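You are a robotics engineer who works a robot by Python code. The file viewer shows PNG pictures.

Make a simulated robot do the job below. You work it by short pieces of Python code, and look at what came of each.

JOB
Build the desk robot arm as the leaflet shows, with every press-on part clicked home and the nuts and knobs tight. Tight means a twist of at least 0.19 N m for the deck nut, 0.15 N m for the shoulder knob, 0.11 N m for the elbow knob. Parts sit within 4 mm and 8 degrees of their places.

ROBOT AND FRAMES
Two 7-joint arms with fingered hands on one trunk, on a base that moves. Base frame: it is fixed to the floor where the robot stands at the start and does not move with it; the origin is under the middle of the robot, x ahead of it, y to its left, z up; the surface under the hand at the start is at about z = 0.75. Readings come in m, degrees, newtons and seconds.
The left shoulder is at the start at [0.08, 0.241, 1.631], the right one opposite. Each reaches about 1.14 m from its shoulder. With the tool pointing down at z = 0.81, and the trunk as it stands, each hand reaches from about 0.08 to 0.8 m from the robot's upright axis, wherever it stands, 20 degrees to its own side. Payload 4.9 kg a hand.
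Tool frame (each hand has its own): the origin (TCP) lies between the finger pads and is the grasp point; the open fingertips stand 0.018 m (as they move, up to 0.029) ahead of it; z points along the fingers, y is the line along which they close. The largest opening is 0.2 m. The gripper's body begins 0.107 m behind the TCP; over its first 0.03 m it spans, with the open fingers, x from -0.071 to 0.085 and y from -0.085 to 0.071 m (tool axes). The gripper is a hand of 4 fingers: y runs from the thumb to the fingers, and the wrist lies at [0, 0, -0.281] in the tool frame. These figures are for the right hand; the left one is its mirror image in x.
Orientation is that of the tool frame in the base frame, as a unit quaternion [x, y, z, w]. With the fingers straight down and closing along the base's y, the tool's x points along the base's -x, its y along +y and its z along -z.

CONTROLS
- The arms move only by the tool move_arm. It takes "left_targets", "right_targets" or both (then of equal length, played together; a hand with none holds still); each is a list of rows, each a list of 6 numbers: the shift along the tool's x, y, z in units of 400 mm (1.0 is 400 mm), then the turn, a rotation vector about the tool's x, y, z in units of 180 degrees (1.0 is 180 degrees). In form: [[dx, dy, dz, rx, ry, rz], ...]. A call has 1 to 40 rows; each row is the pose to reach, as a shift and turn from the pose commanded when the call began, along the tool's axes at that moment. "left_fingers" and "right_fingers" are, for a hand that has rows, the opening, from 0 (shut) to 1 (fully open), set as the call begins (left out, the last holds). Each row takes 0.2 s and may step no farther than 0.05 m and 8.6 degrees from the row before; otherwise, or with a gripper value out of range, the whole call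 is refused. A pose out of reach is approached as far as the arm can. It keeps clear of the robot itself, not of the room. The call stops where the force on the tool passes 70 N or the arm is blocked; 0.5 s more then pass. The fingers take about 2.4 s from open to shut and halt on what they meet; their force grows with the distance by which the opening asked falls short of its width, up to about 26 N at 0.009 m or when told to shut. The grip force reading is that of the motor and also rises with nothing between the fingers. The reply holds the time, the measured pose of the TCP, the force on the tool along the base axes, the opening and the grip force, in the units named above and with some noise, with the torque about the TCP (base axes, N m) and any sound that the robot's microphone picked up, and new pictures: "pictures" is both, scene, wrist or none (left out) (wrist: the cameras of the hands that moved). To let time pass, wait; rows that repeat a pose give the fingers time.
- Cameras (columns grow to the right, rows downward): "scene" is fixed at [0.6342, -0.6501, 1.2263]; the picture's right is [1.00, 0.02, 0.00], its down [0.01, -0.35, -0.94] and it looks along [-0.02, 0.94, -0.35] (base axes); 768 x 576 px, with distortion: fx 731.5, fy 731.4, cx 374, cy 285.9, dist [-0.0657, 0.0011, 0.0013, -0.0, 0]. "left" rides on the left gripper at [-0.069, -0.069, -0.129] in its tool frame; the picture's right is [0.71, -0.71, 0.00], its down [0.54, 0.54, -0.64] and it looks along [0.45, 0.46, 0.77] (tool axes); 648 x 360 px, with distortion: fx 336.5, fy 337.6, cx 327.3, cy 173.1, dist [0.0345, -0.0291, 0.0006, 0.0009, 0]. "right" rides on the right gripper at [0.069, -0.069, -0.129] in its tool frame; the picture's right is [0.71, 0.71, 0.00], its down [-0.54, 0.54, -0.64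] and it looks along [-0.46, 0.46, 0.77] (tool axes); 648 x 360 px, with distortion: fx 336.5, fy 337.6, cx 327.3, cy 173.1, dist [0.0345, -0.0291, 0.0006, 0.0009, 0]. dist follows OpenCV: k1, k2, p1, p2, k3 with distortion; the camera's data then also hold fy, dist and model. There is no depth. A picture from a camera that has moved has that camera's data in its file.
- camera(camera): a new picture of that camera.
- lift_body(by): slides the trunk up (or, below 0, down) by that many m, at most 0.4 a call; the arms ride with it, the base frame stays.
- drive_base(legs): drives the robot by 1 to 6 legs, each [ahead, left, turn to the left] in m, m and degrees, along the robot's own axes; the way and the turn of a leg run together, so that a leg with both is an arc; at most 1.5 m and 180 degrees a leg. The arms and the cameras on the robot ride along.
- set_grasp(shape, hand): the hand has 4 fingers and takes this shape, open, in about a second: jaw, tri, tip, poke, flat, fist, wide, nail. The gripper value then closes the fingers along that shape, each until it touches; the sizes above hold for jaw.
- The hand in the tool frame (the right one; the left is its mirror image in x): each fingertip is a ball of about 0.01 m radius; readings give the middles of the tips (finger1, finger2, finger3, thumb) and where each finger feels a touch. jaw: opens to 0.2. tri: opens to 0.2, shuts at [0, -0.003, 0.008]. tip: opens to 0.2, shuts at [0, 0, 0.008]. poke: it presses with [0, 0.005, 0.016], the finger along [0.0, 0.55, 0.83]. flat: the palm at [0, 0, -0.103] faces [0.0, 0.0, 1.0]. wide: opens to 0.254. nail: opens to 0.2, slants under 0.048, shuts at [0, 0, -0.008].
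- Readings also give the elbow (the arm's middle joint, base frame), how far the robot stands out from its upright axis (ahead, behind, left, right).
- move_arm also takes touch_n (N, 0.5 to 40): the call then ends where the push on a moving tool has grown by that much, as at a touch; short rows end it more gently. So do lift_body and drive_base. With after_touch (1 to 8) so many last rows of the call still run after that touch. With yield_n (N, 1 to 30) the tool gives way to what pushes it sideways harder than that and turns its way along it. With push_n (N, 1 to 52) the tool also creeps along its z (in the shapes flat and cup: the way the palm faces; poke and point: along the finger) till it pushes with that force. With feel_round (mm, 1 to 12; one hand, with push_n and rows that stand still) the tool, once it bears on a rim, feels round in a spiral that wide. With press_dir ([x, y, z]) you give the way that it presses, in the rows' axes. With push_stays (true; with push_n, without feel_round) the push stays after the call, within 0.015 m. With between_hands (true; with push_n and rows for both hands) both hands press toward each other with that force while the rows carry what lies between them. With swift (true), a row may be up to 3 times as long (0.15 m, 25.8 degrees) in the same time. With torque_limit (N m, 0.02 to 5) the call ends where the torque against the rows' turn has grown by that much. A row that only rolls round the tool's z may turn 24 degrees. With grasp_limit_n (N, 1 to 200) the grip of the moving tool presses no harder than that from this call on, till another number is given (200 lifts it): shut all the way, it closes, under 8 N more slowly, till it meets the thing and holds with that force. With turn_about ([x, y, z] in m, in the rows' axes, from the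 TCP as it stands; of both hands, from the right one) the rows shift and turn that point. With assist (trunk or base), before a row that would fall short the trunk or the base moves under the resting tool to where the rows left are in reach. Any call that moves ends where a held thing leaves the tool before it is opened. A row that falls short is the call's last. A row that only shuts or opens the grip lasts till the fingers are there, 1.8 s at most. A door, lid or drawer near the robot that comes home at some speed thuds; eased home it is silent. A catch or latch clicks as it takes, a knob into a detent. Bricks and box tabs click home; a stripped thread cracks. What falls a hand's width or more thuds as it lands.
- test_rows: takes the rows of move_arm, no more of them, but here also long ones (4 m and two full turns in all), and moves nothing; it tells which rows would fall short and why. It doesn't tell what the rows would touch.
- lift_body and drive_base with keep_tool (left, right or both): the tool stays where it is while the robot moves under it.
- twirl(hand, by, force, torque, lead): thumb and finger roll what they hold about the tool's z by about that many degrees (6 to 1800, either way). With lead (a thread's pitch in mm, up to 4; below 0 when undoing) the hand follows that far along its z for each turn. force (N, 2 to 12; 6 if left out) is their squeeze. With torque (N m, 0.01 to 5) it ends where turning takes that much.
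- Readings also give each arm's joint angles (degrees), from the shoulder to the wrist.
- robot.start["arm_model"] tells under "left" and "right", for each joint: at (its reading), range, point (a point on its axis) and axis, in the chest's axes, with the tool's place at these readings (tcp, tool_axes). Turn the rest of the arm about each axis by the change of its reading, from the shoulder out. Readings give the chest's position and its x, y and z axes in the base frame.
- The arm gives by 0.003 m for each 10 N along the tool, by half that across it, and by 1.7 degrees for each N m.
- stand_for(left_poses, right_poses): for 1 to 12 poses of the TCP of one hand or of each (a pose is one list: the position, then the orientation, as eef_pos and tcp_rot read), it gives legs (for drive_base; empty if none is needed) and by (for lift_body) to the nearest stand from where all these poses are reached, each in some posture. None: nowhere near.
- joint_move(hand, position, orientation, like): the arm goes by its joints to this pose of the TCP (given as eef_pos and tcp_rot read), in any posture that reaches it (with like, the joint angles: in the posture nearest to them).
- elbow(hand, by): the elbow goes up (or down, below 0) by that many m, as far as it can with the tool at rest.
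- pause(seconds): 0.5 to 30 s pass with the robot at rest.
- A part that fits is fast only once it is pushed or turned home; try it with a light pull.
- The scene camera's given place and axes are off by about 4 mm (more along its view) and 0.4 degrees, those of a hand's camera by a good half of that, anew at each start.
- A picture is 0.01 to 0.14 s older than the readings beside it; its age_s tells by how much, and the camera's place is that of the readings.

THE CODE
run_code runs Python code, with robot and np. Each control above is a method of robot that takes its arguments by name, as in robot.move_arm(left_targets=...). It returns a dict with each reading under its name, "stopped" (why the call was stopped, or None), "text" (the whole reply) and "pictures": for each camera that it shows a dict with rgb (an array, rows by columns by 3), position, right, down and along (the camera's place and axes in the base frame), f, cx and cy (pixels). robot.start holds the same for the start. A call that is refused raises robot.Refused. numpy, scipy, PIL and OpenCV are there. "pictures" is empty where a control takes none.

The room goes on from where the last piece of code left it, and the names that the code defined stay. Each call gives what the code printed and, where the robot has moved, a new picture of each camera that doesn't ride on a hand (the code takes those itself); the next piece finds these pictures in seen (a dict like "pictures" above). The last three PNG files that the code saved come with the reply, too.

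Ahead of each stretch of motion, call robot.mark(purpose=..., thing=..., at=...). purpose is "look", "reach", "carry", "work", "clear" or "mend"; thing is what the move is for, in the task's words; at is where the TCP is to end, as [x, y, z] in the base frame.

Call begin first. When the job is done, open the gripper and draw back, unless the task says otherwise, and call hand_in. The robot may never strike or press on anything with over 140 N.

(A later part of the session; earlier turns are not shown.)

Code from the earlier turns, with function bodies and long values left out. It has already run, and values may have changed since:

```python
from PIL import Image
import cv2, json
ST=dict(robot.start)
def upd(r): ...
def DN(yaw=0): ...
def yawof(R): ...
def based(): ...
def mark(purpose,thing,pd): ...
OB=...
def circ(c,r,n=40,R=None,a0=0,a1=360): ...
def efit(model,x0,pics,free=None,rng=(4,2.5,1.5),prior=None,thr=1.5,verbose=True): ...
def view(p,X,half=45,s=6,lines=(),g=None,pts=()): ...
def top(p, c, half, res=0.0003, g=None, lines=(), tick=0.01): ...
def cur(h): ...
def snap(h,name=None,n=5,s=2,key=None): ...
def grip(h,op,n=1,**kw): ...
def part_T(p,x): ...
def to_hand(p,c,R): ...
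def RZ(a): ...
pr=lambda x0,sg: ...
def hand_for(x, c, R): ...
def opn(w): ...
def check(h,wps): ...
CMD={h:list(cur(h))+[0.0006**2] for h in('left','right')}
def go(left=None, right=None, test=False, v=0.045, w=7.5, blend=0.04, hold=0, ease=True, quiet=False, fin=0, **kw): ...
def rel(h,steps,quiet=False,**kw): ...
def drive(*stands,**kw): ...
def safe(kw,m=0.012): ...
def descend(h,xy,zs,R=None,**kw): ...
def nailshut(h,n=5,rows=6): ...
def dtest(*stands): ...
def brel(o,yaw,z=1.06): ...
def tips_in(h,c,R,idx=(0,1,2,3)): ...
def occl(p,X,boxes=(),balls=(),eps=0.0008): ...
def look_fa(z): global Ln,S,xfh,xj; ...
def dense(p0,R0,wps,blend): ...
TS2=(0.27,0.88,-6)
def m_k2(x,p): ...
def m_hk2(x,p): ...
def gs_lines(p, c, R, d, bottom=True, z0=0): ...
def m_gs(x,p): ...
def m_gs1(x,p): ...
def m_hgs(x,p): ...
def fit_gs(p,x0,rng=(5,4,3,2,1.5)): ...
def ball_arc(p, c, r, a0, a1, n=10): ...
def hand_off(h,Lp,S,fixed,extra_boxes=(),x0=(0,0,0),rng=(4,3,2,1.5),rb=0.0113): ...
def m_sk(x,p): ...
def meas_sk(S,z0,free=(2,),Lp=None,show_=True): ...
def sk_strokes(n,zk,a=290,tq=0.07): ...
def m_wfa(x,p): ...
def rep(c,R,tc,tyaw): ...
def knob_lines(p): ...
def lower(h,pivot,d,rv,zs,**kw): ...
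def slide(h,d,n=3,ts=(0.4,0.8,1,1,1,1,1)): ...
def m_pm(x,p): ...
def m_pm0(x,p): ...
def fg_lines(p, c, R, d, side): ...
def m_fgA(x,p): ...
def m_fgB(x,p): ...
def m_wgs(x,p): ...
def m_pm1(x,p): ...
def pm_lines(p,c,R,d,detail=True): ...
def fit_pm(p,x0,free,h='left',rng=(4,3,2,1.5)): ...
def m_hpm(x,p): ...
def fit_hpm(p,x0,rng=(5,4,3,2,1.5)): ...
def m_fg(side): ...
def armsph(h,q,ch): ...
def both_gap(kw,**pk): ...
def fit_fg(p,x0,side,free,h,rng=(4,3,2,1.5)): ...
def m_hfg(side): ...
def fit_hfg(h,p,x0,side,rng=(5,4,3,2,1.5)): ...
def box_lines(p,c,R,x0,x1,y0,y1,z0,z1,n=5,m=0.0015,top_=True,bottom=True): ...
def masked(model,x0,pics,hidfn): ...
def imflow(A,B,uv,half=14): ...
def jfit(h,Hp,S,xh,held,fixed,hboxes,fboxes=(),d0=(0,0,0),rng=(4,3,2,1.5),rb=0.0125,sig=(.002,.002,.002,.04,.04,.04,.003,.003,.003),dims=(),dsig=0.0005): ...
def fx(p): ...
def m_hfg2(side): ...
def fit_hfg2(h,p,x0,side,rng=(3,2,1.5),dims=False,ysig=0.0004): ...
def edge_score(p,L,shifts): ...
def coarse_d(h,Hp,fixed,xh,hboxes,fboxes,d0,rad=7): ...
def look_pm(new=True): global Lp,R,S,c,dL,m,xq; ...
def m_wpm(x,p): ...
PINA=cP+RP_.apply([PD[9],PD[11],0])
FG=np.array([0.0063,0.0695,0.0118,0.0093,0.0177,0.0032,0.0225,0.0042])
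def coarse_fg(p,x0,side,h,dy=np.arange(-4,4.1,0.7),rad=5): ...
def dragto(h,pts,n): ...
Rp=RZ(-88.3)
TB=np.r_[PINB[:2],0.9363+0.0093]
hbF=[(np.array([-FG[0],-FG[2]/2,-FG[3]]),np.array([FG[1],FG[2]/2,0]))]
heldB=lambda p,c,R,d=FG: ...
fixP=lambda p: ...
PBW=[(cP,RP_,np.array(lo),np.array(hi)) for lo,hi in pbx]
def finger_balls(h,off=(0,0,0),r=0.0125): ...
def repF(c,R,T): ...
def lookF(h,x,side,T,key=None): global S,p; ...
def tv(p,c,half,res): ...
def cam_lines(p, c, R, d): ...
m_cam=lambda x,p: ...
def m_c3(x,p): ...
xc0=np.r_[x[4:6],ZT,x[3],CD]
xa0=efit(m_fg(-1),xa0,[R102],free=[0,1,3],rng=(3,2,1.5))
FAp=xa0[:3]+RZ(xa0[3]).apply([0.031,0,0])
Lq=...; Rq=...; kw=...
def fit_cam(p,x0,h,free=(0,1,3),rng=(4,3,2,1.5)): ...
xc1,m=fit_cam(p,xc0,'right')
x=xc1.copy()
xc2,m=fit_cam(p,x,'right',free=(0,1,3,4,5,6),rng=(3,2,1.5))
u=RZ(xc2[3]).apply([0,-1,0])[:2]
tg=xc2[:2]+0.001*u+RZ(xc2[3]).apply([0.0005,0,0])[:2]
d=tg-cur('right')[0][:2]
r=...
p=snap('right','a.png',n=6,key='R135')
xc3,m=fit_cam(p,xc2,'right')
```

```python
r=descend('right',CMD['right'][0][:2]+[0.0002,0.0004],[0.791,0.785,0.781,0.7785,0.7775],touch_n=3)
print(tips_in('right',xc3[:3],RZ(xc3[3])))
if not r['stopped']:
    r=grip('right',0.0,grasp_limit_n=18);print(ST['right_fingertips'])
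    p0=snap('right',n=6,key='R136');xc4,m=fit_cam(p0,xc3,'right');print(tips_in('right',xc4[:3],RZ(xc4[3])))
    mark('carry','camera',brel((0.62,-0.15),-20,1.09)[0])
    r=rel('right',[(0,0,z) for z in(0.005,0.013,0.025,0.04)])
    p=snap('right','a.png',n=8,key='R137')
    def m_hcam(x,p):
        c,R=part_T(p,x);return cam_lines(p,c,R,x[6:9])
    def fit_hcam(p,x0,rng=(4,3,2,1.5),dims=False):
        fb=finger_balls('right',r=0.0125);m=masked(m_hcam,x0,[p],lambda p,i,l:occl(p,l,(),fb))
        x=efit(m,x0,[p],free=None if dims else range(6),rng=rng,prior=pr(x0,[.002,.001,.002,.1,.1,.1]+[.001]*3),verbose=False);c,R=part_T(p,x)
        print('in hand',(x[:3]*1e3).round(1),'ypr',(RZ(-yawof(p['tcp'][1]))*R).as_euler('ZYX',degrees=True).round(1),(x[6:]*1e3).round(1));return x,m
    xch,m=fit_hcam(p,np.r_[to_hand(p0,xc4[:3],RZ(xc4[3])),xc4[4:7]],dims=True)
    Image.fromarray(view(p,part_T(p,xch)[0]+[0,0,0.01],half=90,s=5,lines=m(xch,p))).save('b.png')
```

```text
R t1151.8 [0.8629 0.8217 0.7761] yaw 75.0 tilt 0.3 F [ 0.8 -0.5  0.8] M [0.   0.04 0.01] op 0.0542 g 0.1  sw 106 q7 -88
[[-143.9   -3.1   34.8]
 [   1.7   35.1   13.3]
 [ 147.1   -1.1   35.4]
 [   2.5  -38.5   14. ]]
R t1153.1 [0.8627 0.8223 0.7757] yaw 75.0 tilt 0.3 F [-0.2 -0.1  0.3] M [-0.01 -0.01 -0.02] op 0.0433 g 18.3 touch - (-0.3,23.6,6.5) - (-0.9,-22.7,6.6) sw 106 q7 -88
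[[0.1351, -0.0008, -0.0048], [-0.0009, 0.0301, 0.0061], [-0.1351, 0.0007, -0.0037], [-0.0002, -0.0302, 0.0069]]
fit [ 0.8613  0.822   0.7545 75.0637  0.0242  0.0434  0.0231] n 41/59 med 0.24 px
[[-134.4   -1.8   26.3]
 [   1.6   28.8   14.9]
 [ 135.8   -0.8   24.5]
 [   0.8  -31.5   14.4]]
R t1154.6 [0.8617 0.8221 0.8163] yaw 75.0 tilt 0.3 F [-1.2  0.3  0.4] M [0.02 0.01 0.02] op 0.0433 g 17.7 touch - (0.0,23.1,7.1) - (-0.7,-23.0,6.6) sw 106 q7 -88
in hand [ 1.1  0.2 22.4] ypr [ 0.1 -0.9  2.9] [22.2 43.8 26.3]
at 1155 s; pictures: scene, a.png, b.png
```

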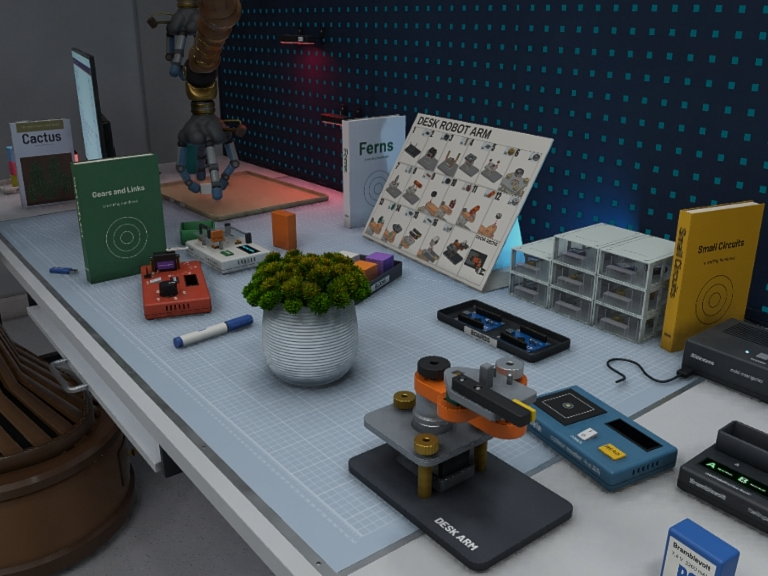

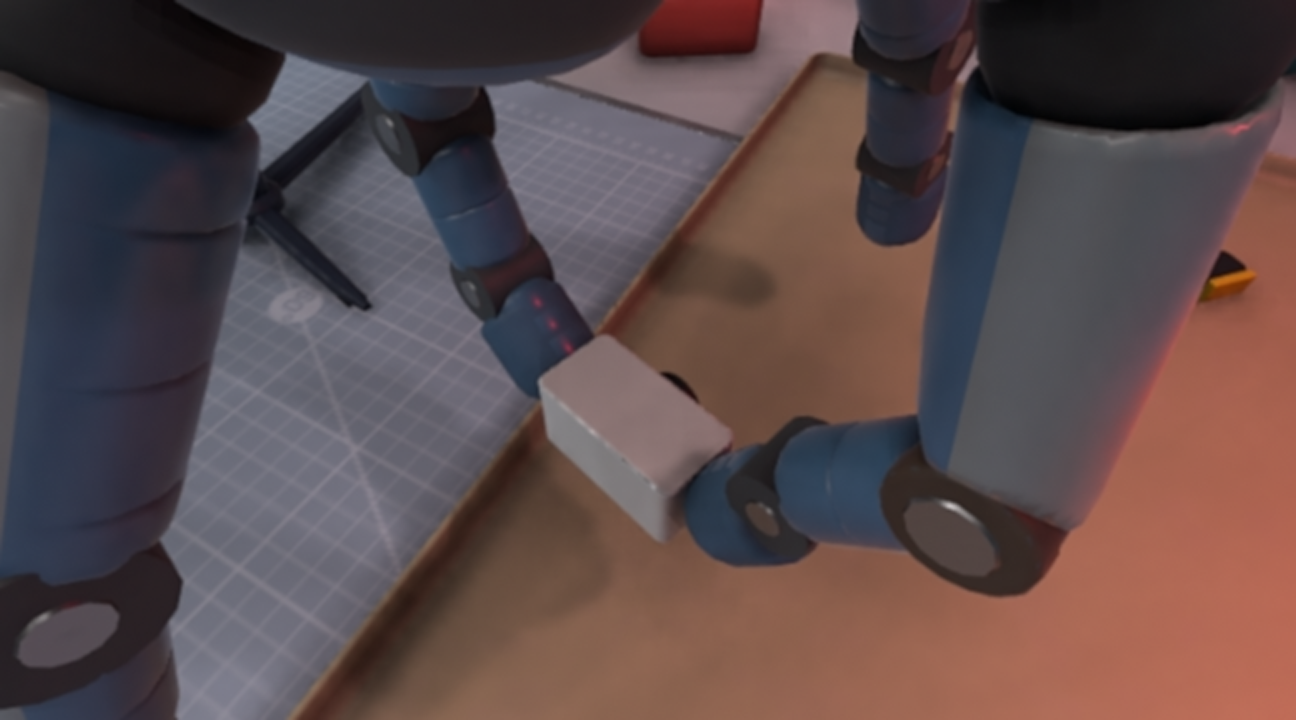

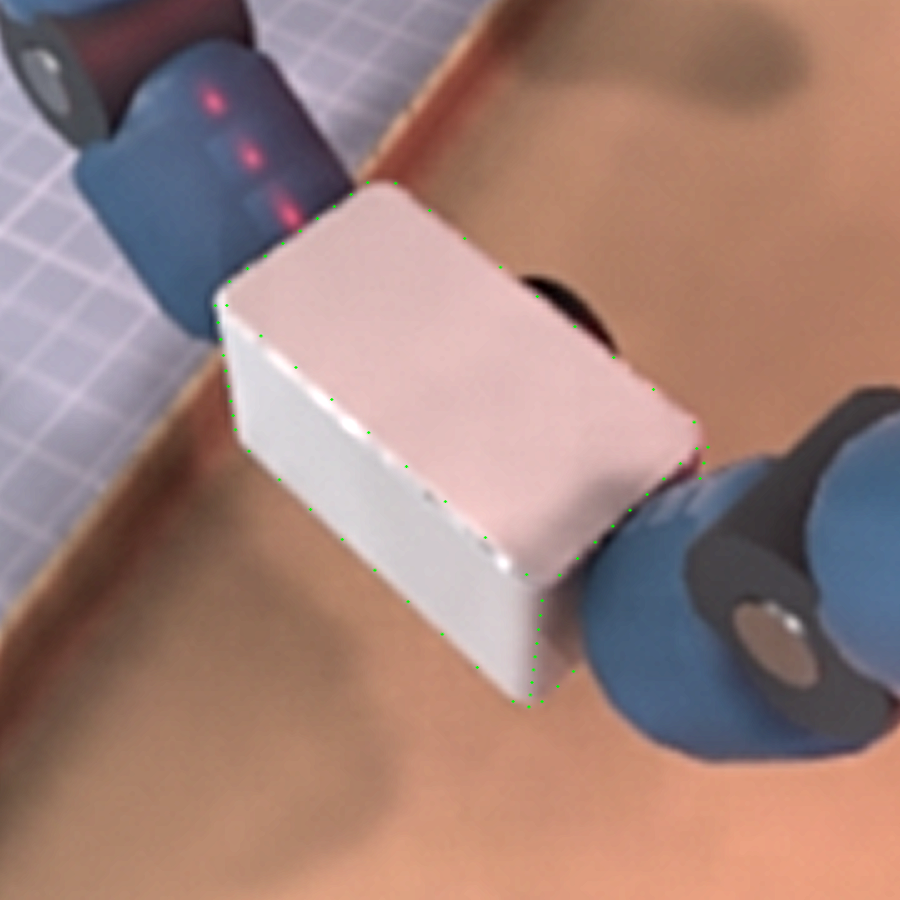

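```python
upd(robot.set_grasp(shape='nail',hand='left'))
pR=brel((0.62,-0.22),-79,1.09);yl=xa0[3]-180
kw=dict(right=[(np.array([0.865,0.79,0.93]),DN(50)),(np.array([0.875,0.69,1.06]),DN(-15)),pR],left=[(np.array([0.98,1.09,1.0]),DN(yl)),(np.array([0.988,1.03,0.90]),DN(yl)),(np.r_[FAp[:2],0.80],DN(yl))])
g=both_gap(kw);print(g.min(),pR[0]);safe(kw);assert g.min()>0.04
mark('reach','black finger',[FAp[0],FAp[1],0.757])
r=go(**kw,left_fingers=opn(0.024),fin=1)
print(ST['left_fingertips'])
p=snap('left','a.png',n=8,key='L138')
x1=coarse_fg(p,xa0,-1,'left');xa1,m=fit_fg(p,x1,-1,[0,1,3],'left');print(tips_in('left',xa1[:3],RZ(xa1[3])))
Image.fromarray(view(p,FAp,half=90,s=5,lines=m(xa1,p))).save('b.png')
```

```text
0.125 [0.8769 0.6118 1.09  ]
 check right ('ferns', 0.082) monitor 0.147 ikerr 0.00 q [  50  100 -104  114   93  -74   45]
 check left ('mug', 0.098) monitor 0.144 ikerr 0.00 q [  33   81 -126   85   83  -54   21]
23 every row is in reach
L t1161.6 [0.9896 1.0185 0.7985] yaw -132.5 tilt 0.5 F [ 0.  -0.1 -0.4] M [-0.02  0.03 -0.01] op 0.0237 g 0.0  sw 111 q7 22
R t1161.6 [0.8764 0.6131 1.09  ] yaw -78.8 tilt 0.4 F [ 0.6 -0.6  0.1] M [-0.03  0.01  0.01] op 0.0427 g 17.9 touch - (-0.7,22.9,8.2) - (0.0,-24.0,6.5) sw 104 q7 45
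   err [[-0.6, 1.9, -1.5], [-0.5, 1.3, -0.0]]
[[-0.1445, -0.0002, -0.0122], [0.0, 0.0216, -0.0078], [0.1447, -0.0006, -0.0118], [-0.0007, -0.0213, -0.0081]]
fit [ 0.9694  0.996   0.7638 47.6039  0.0063  0.0695  0.0118  0.0093  0.0177  0.0032  0.0225  0.0042] n 59/66 med 0.45 px
[[-114.4    0.6   45.8]
 [  30.1  -21.4   42.4]
 [ 174.8    0.7   47.6]
 [  29.5   21.5   42.8]]
at 1162 s; pictures: scene, a.png, b.png
```

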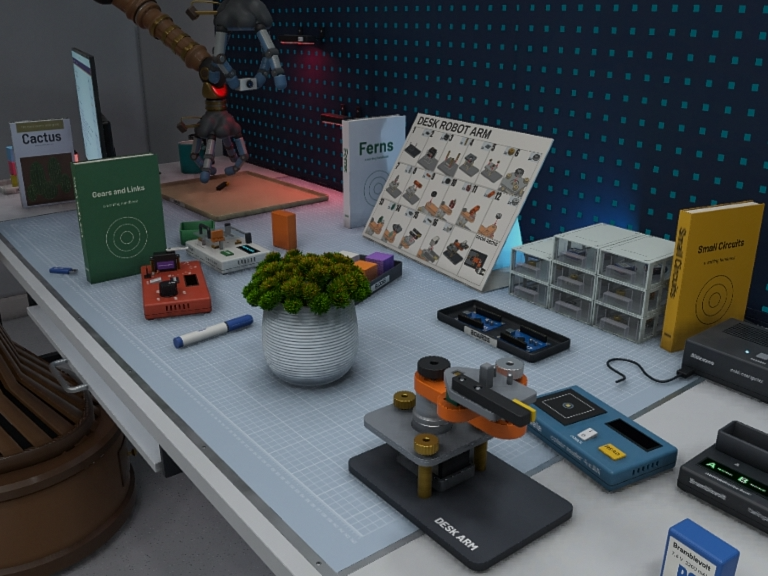

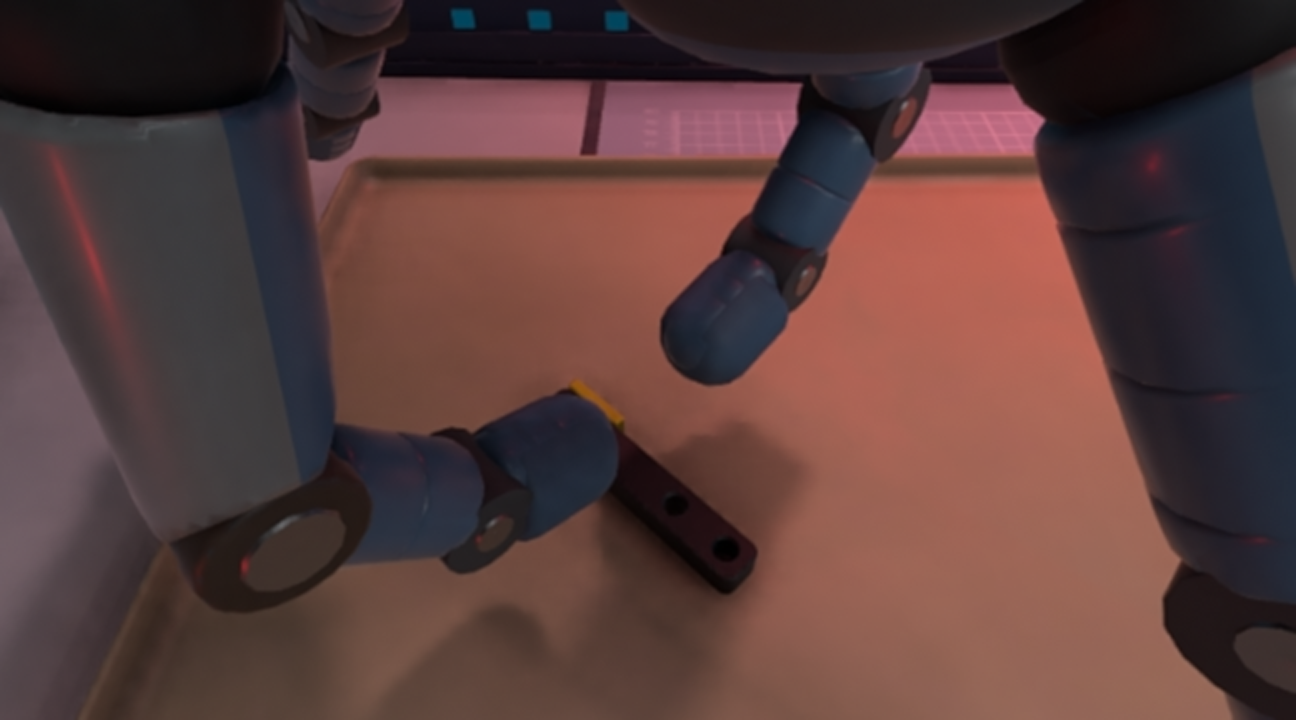

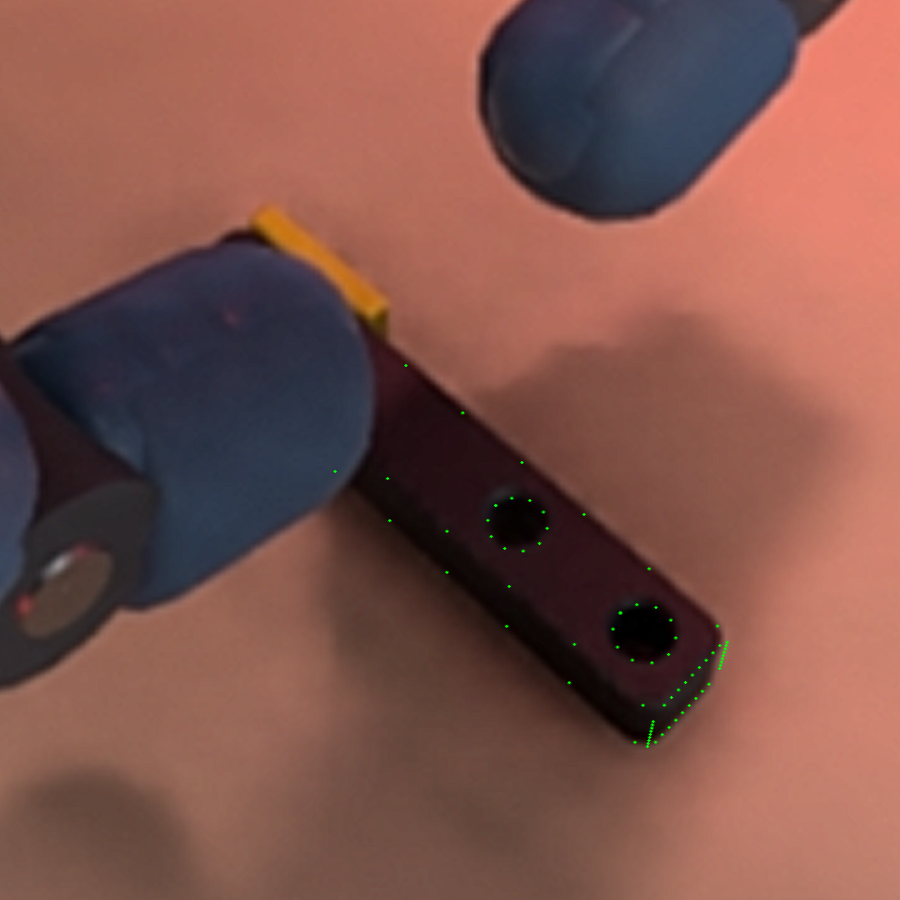

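```python
tg=xa1[:3]+RZ(xa1[3]).apply([0.032,0,0]);T=cur('left');idle=[T[0]+T[1].apply(ST['left_fingertips'][i]) for i in(0,2)];print(idle)
Image.fromarray(top(Lq,(1.08,1.11,0.7645),0.12,0.0004,lines=[circ((idle[1][0],idle[1][1],0.7645),0.011,16)])).save('c.png')
d=tg[:2]-cur('left')[0][:2]
r=descend('left',CMD['left'][0][:2]+0.5*d+0.5*(tg[:2]-CMD['left'][0][:2]),[0.792,0.784,0.777,0.772,0.77,0.77],R=DN(xa1[3]-180),left_fingers=opn(0.021))
p=snap('left','a.png',n=6,key='L139');xa2,m=fit_fg(p,xa1,-1,[0,1,3],'left');print(tips_in('left',xa2[:3],RZ(xa2[3])))
```

```text
[array([0.8918, 0.9119, 0.8096]), array([1.0868, 1.1255, 0.8114])]
L t1162.9 [0.9914 1.0204 0.7702] yaw -132.2 tilt 0.0 F [-1.1  0.6 -0.6] M [-0.    0.03  0.03] op 0.0213 g 0.1  sw 110 q7 20
fit [ 0.9699  0.9955  0.7638 46.5553  0.0063  0.0695  0.0118  0.0093  0.0177  0.0032  0.0225  0.0042] n 81/89 med 0.34 px
[[-111.7   -1.5   18.7]
 [  32.8  -18.    15.1]
 [ 179.     5.    19. ]
 [  32.2   21.7   14.1]]
at 1163 s; pictures: scene, c.png, a.png
```

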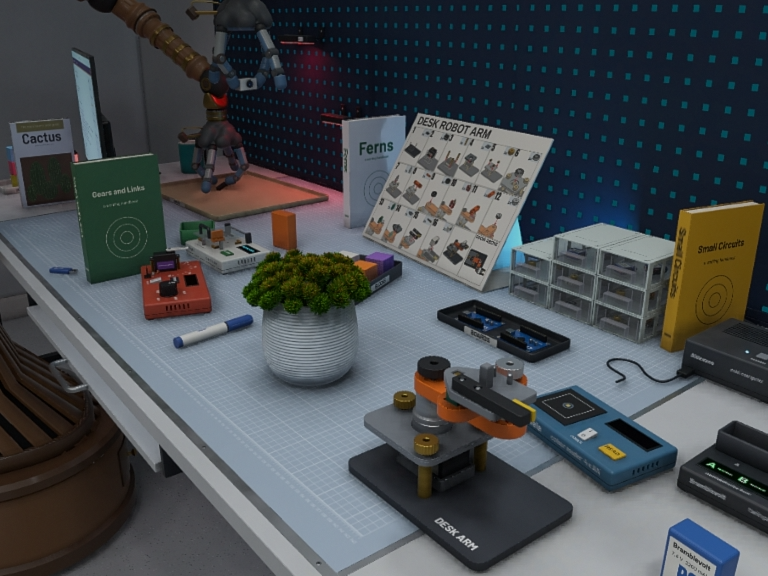

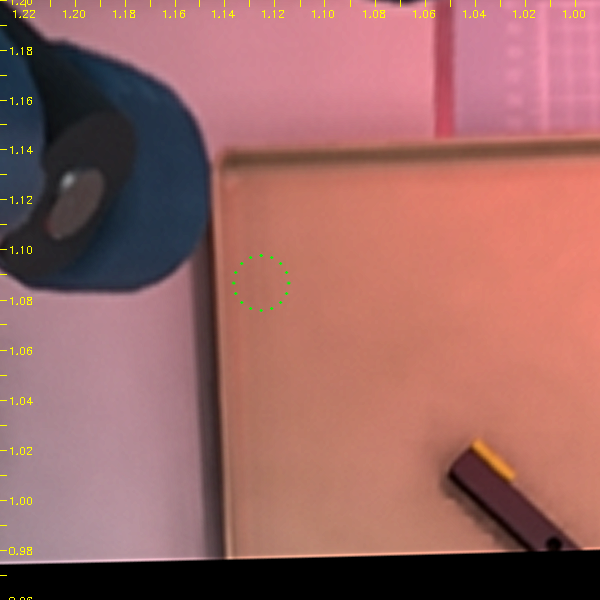

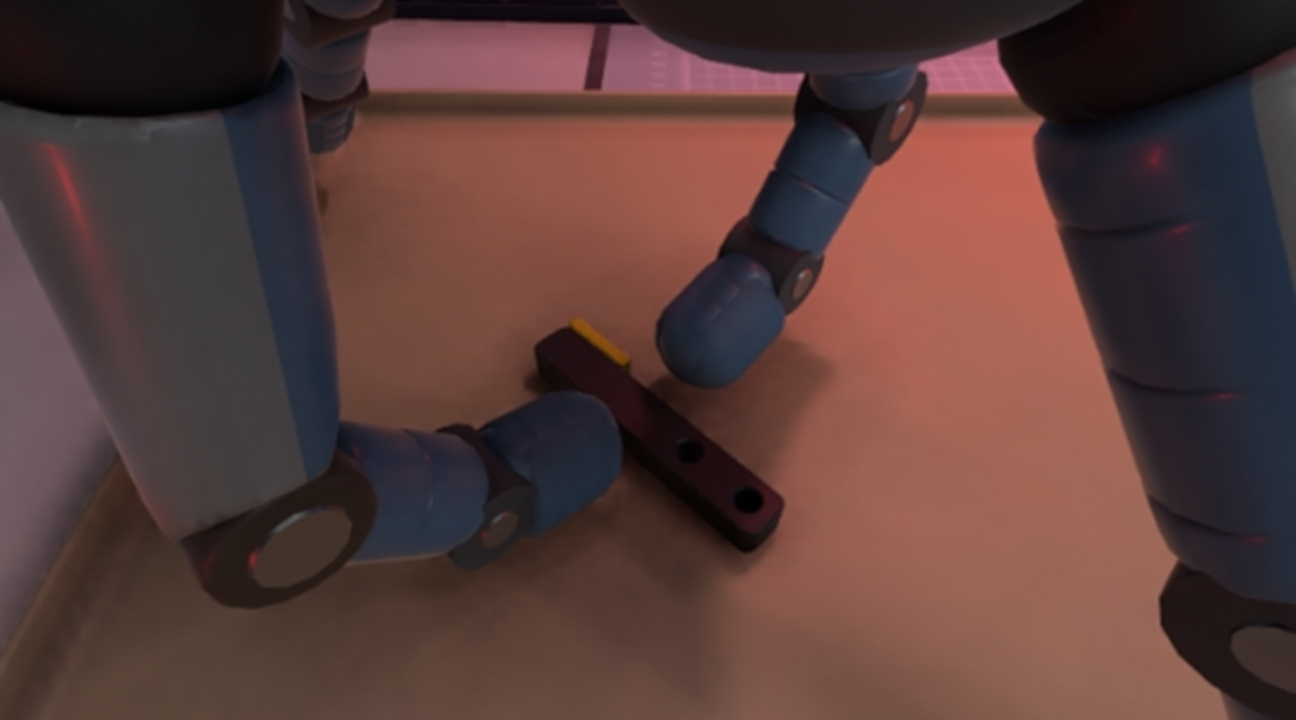

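```python
d=RZ(xa2[3]).apply([-0.0008,-0.0016,0])[:2]
r=descend('left',CMD['left'][0][:2]+d,[0.767,0.763,0.760,0.758,0.757,0.756,0.755,0.754,0.753],R=DN(xa2[3]-180),touch_n=2.5)
print(tips_in('left',xa2[:3],RZ(xa2[3])),ST['left_force'])
tc=r.get('left_touch');ok=r['stopped'] and cur('left')[0][2]<0.7585
print(ok)
```

```text
STOPPED: stopped in row 8 (left hand): the force on the tool changed by as much as was asked; the commanded pose now lies on the row's line, as far along as the tool got
L t1165.0 [0.9907 1.0187 0.7569] yaw -133.1 tilt 0.1 F [-1.1 -0.8  1.2] M [-0.02 -0.03 -0.02] op 0.0213 g 0.0 touch - (-0.6,20.4,2.2) - - sw 111 q7 19
[[-113.4    0.3    5.4]
 [  30.8  -18.6    1.8]
 [ 177.3    1.8    5.7]
 [  30.8   21.1    0.9]] [-0.4, -1.3, 1.2]
True
at 1165 s; pictures: scene
```

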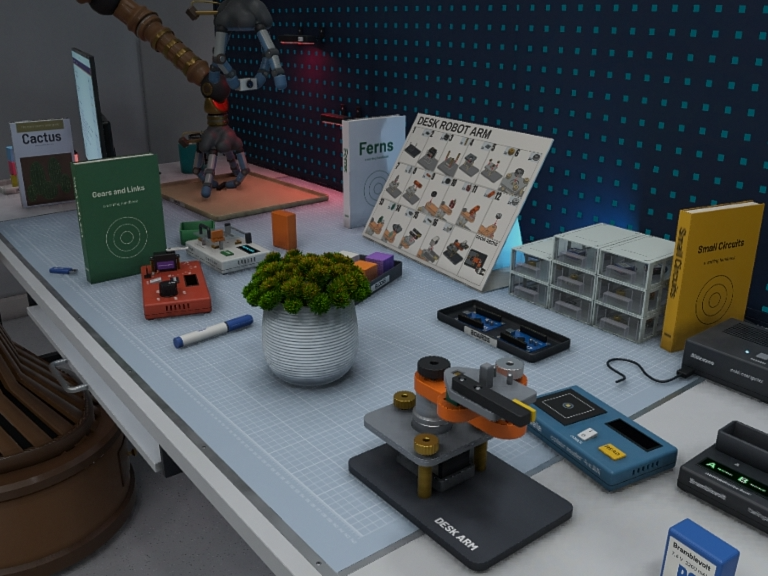

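```python
r=nailshut('left',6,rows=3)
mark('carry','black finger',brel((0.65,0.30),-230,1.07)[0])
r=rel('left',[(0,0,0.003),(0,0,0.009),(0,0,0.017),(0,0,0.025)])
print(ST['left_fingertips'])
p=snap('left','a.png',n=8,key='L140');pt,Rt=p['tcp'];Ra=RZ(yawof(Rt)+180)
xah,m=fit_hfg2('left',p,np.r_[to_hand(p,pt+[0,0,0.008]-Ra.apply([0.031,0,0]),Ra),FG],-1,rng=(5,3,2,1.5))
c,R=part_T(p,xah);Image.fromarray(view(p,pt,half=90,s=5,lines=fg_lines(p,c,R,FG,-1))).save('c.png')
```

```text
L t1166.8 [0.9903 1.0186 0.7573] yaw -133.2 tilt 0.1 F [-0.7 -0.6  4.9] M [0.01 0.04 0.  ] op 0.0102 g 6.0 touch (-136.9,0.3,2.6) (0.5,6.3,-8.2) (135.6,0.0,1.3) (-0.2,-7.4,-8.1) sw 111 q7 19
[[-0.1359, -0.0005, -0.0053], [-0.0003, 0.0139, -0.0096], [0.1353, 0.0008, -0.005], [-0.0004, -0.0143, -0.0074]] [-0.5, 0.8, 6.6]
L t1168.0 [0.9902 1.0171 0.7816] yaw -133.2 tilt 0.1 F [-0.8  0.5 -0.1] M [0.05 0.02 0.01] op 0.0102 g 5.9 touch - (-0.2,6.0,-8.3) - (0.6,-7.1,-7.4) sw 110 q7 20
[[-0.1199, 0.0002, 0.0058], [-0.0003, 0.0139, -0.0096], [0.1167, -0.0001, 0.006], [-0.0004, -0.0143, -0.0074]]
in hand [-32.2  -0.8  -9.1] ypr [179.6   1.   -0.7] [ 6.3 69.5 11.8  9.3 17.7  3.2 22.5  4.2]
at 1168 s; pictures: scene, a.png, c.png
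```

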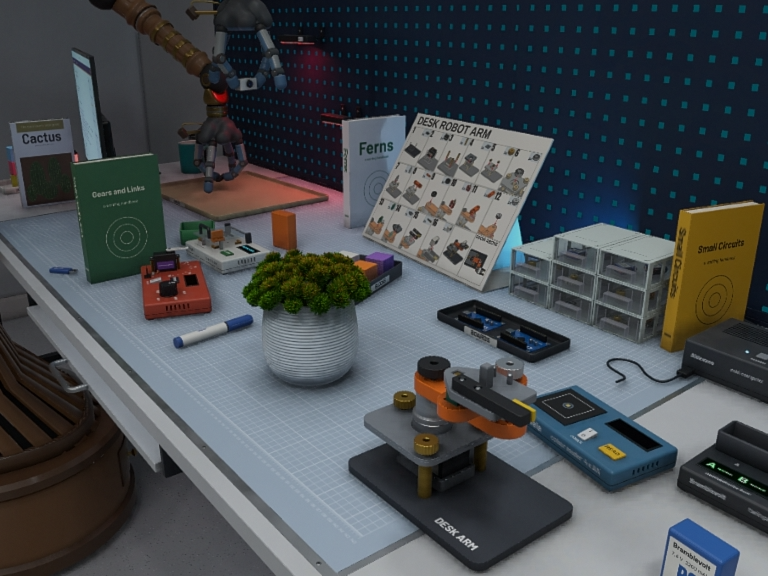

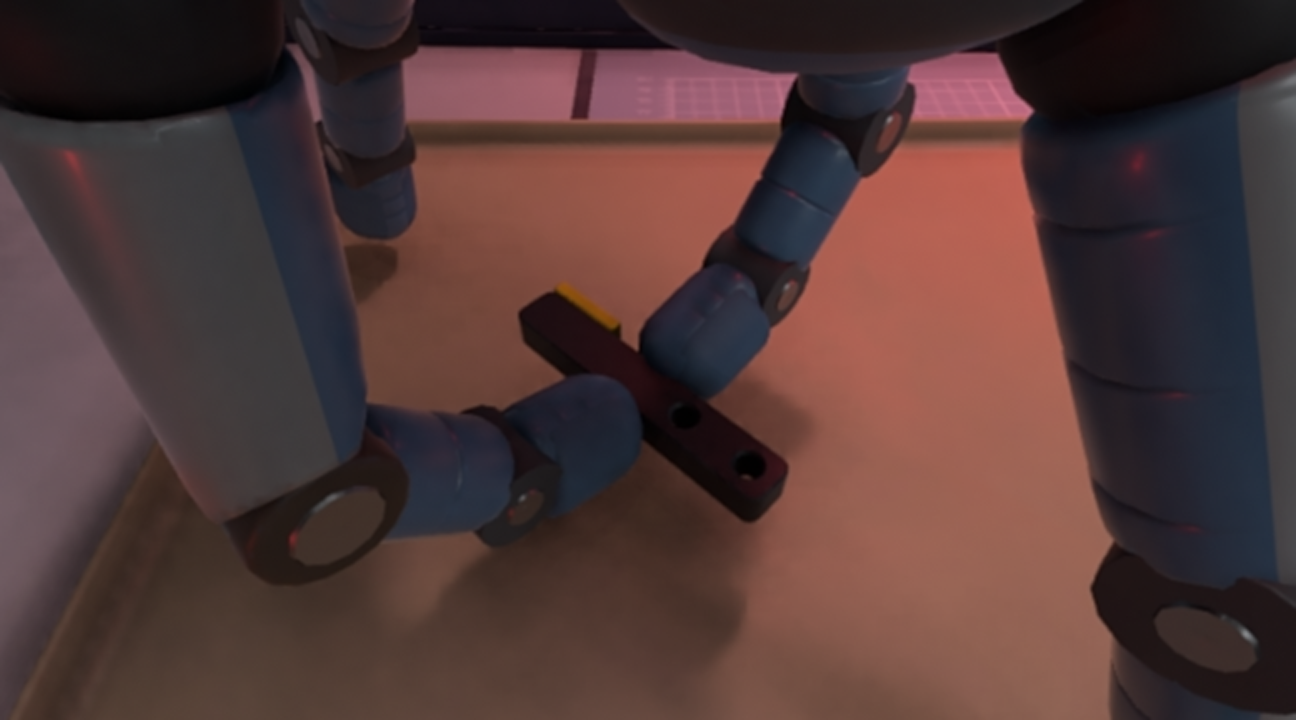

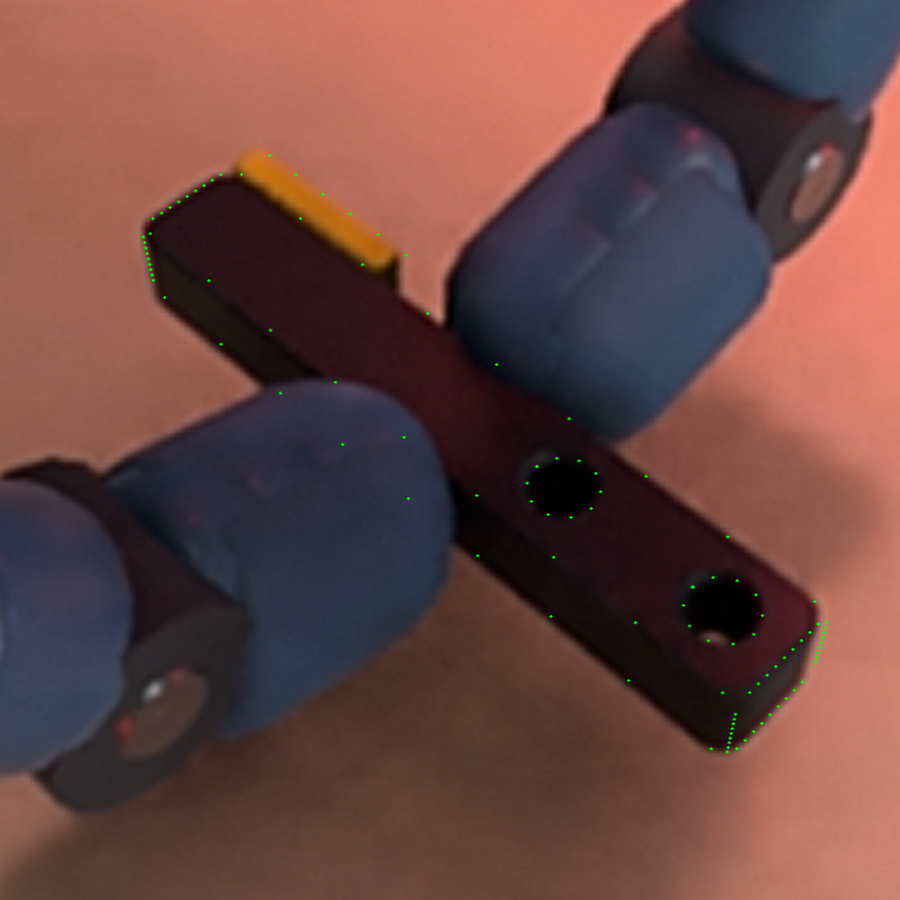

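```python
pL=brel((0.64,0.24),-260,1.07);p0=CMD['left'][0]
kw=dict(left=[(p0+[-0.005,0.005,0.07],DN(-145)),(np.array([0.965,1.045,0.98]),DN(-205)),pL])
g=both_gap(kw);print(g.min(),pL[0]);safe(kw);assert g.min()>0.04
r=go(**kw,v=0.035,w=7)
p=snap('left','a.png',n=8,key='L141');xah,m=fit_hfg2('left',p,xah,-1)
A3=(0.085,-0.39,-15);print(dtest(A3))
```

```text
0.229 [0.9516 1.0661 1.07  ]
 check left ('mug', 0.133) monitor 0.15 ikerr 0.00 q [  49  101 -108  110   95  -70 -105]
19 every row is in reach
L t1172.6 [0.9523 1.0689 1.0698] yaw -259.9 tilt 0.3 F [ 0.  -0.3 -0.7] M [-0.    0.04 -0.01] op 0.0102 g 6.0 touch - (-0.4,5.4,-8.3) - (0.3,-7.4,-7.6) sw 114 q7 -105
   err [[0.7, 2.7, -0.2]]
in hand [-32.1  -0.3  -7.8] ypr [179.8  -0.2  -0.5] [ 6.3 69.5 11.8  9.3 17.7  3.2 22.5  4.2]
('ferns', 0.113, 0.222, 'left', np.float64(0.29))
at 1173 s; pictures: scene, a.png
```

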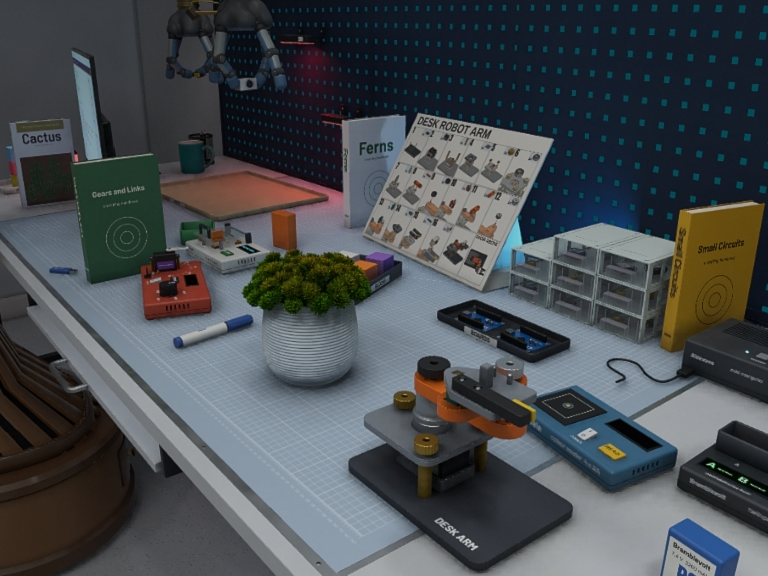

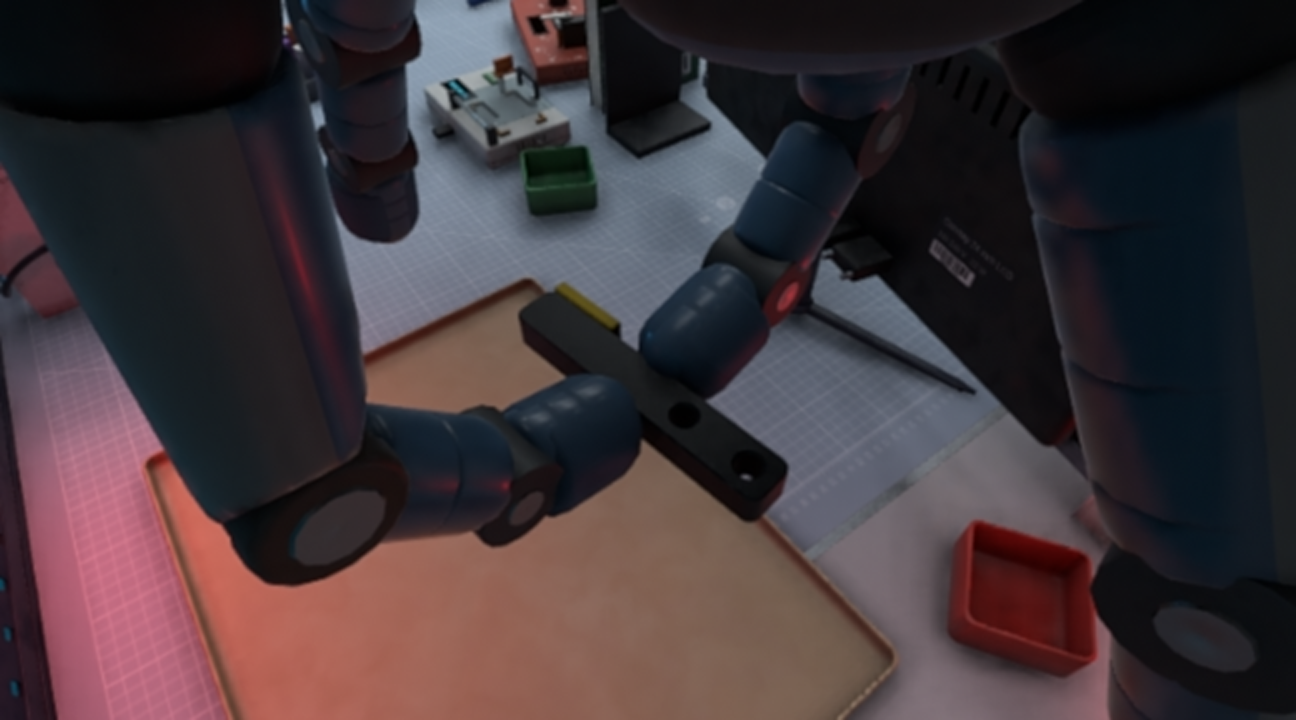

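```python
TA=np.r_[PINA[:2],0.9456];mark('carry','black finger',TA+Rp.apply([0.032,0,0.012]))
r=drive(A3);print(based())
p=snap('left','a.png',n=8,key='L142');xah,m=fit_hfg2('left',p,xah,-1)
xl=xah.copy();xl[:3]=[-0.0321,-0.0003,-0.0082];xl[3:6]=(DN(0).inv()*RZ(179.8)).as_rotvec()
pH,RH=hand_for(xl,TA+[0,0,0.009+0.009],Rp);print(pH,yawof(RH))
kw=dict(left=[(np.array([0.56,-0.51,1.04]),RH),(pH+[0.004,0,0.035],RH),(pH,RH)])
g=both_gap(kw);print(g);print(check('left',kw['left']));go(test=True,left=kw['left']+[(pH-[0,0,0.02],RH)])
```

```text
drive clearance ('ferns', 0.113, 0.222)
L t1179.6 [ 0.7585 -0.3212  1.0688] yaw -269.6 tilt 0.2 F [-0.9  0.7  0.2] M [-0.01  0.01 -0.03] op 0.0099 g 5.9 touch - (-0.4,7.0,-8.2) - (0.4,-5.7,-8.2) sw 114 q7 -105
R t1179.6 [ 0.6082 -0.7583  1.0887] yaw -88.1 tilt 0.3 F [-0.6 -0.7 -0.4] M [ 0.01 -0.01  0.02] op 0.0426 g 18.1 touch - (0.6,23.2,7.7) - (0.1,-24.0,7.3) sw 105 q7 44
base [  0.075  -0.373 -15.945] z 1.4139
[  0.0748  -0.3729 -15.9454]
in hand [-32.9  -2.4 -12.4] ypr [178.2   2.7   2. ] [ 6.3 69.5 11.8  9.3 17.7  3.2 22.5  4.2]
[ 0.5073 -0.553   0.9554] -268.1
[0.213 0.181 0.141 0.103 0.069 0.039 0.023 0.035 0.066 0.065 0.065]
 check left ('plant', 0.138) monitor 0.619 ikerr 0.00 q [  13   97 -120  119   81  -61  -56]
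0.138
12 every row is in reach
at 1180 s; pictures: scene, a.png
```

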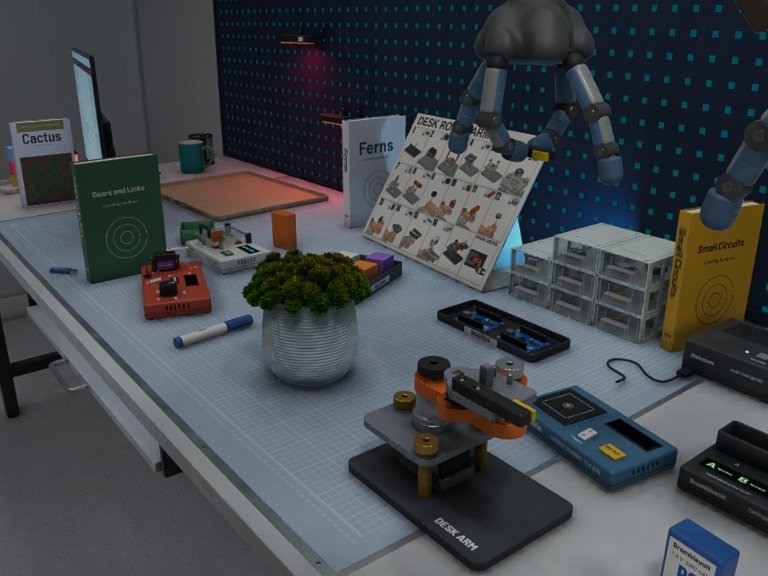

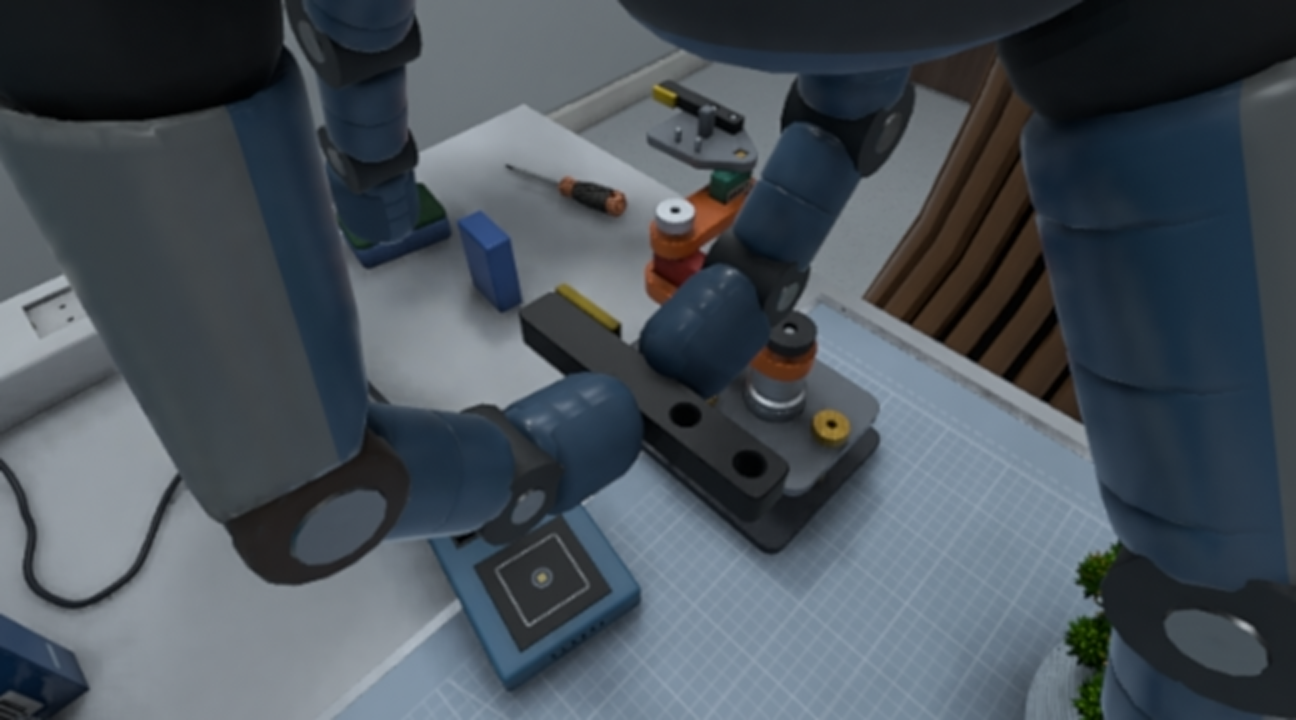

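```python
kw=dict(left=[(np.array([0.54,-0.44,1.04]),RH),(pH+[0.001,0.012,0.035],RH),(pH,RH)])
g=both_gap(kw);print(g);safe(kw);assert g.min()>0.04
r=go(**kw,v=0.035,blend=0.03,fin=1)
FBX=PBW+[(TB,Rp,*hbF[0])]
xj=np.r_[xl[:6],0,0,0]
xj,c,R=lookF('left',xj,-1,TA,'L143')
Image.fromarray(cv2.resize(p['rgb'],None,fx=2,fy=2)[::-1,::-1]).save('a.png')
```

```text
[0.214 0.185 0.15  0.12  0.099 0.089 0.076 0.064 0.071 0.068 0.065]
 check left ('plant', 0.131) monitor 0.609 ikerr 0.00 q [  13   97 -120  119   81  -61  -56]
11 every row is in reach
L t1183.1 [ 0.5076 -0.554   0.954 ] yaw -267.8 tilt 0.2 F [-1.  -0.6 -0.2] M [0.02 0.01 0.  ] op 0.0095 g 5.9 touch - (0.5,6.4,-7.1) - (-0.4,-7.4,-8.4) sw 108 q7 -55
   err [[0.3, -1.0, -1.4]]
fit [-0.0323 -0.0004 -0.0086  3.1179 -0.018   0.0156 -0.0002  0.0002  0.001 ] n 173/228 med 0.35 px
[-32.3  -0.4  -8.6] [-0.2  0.2  1. ]
  off mm [ 0.  -0.6 17.9] axis [ 1.2 -0.5] dyaw 1.1
  holes (underside) vs pin tops: rear [-0.2 -0.5  8.6] front [ 0.2 -0.5  8.5]
at 1183 s; pictures: scene, b.png, c.png, a.png
```

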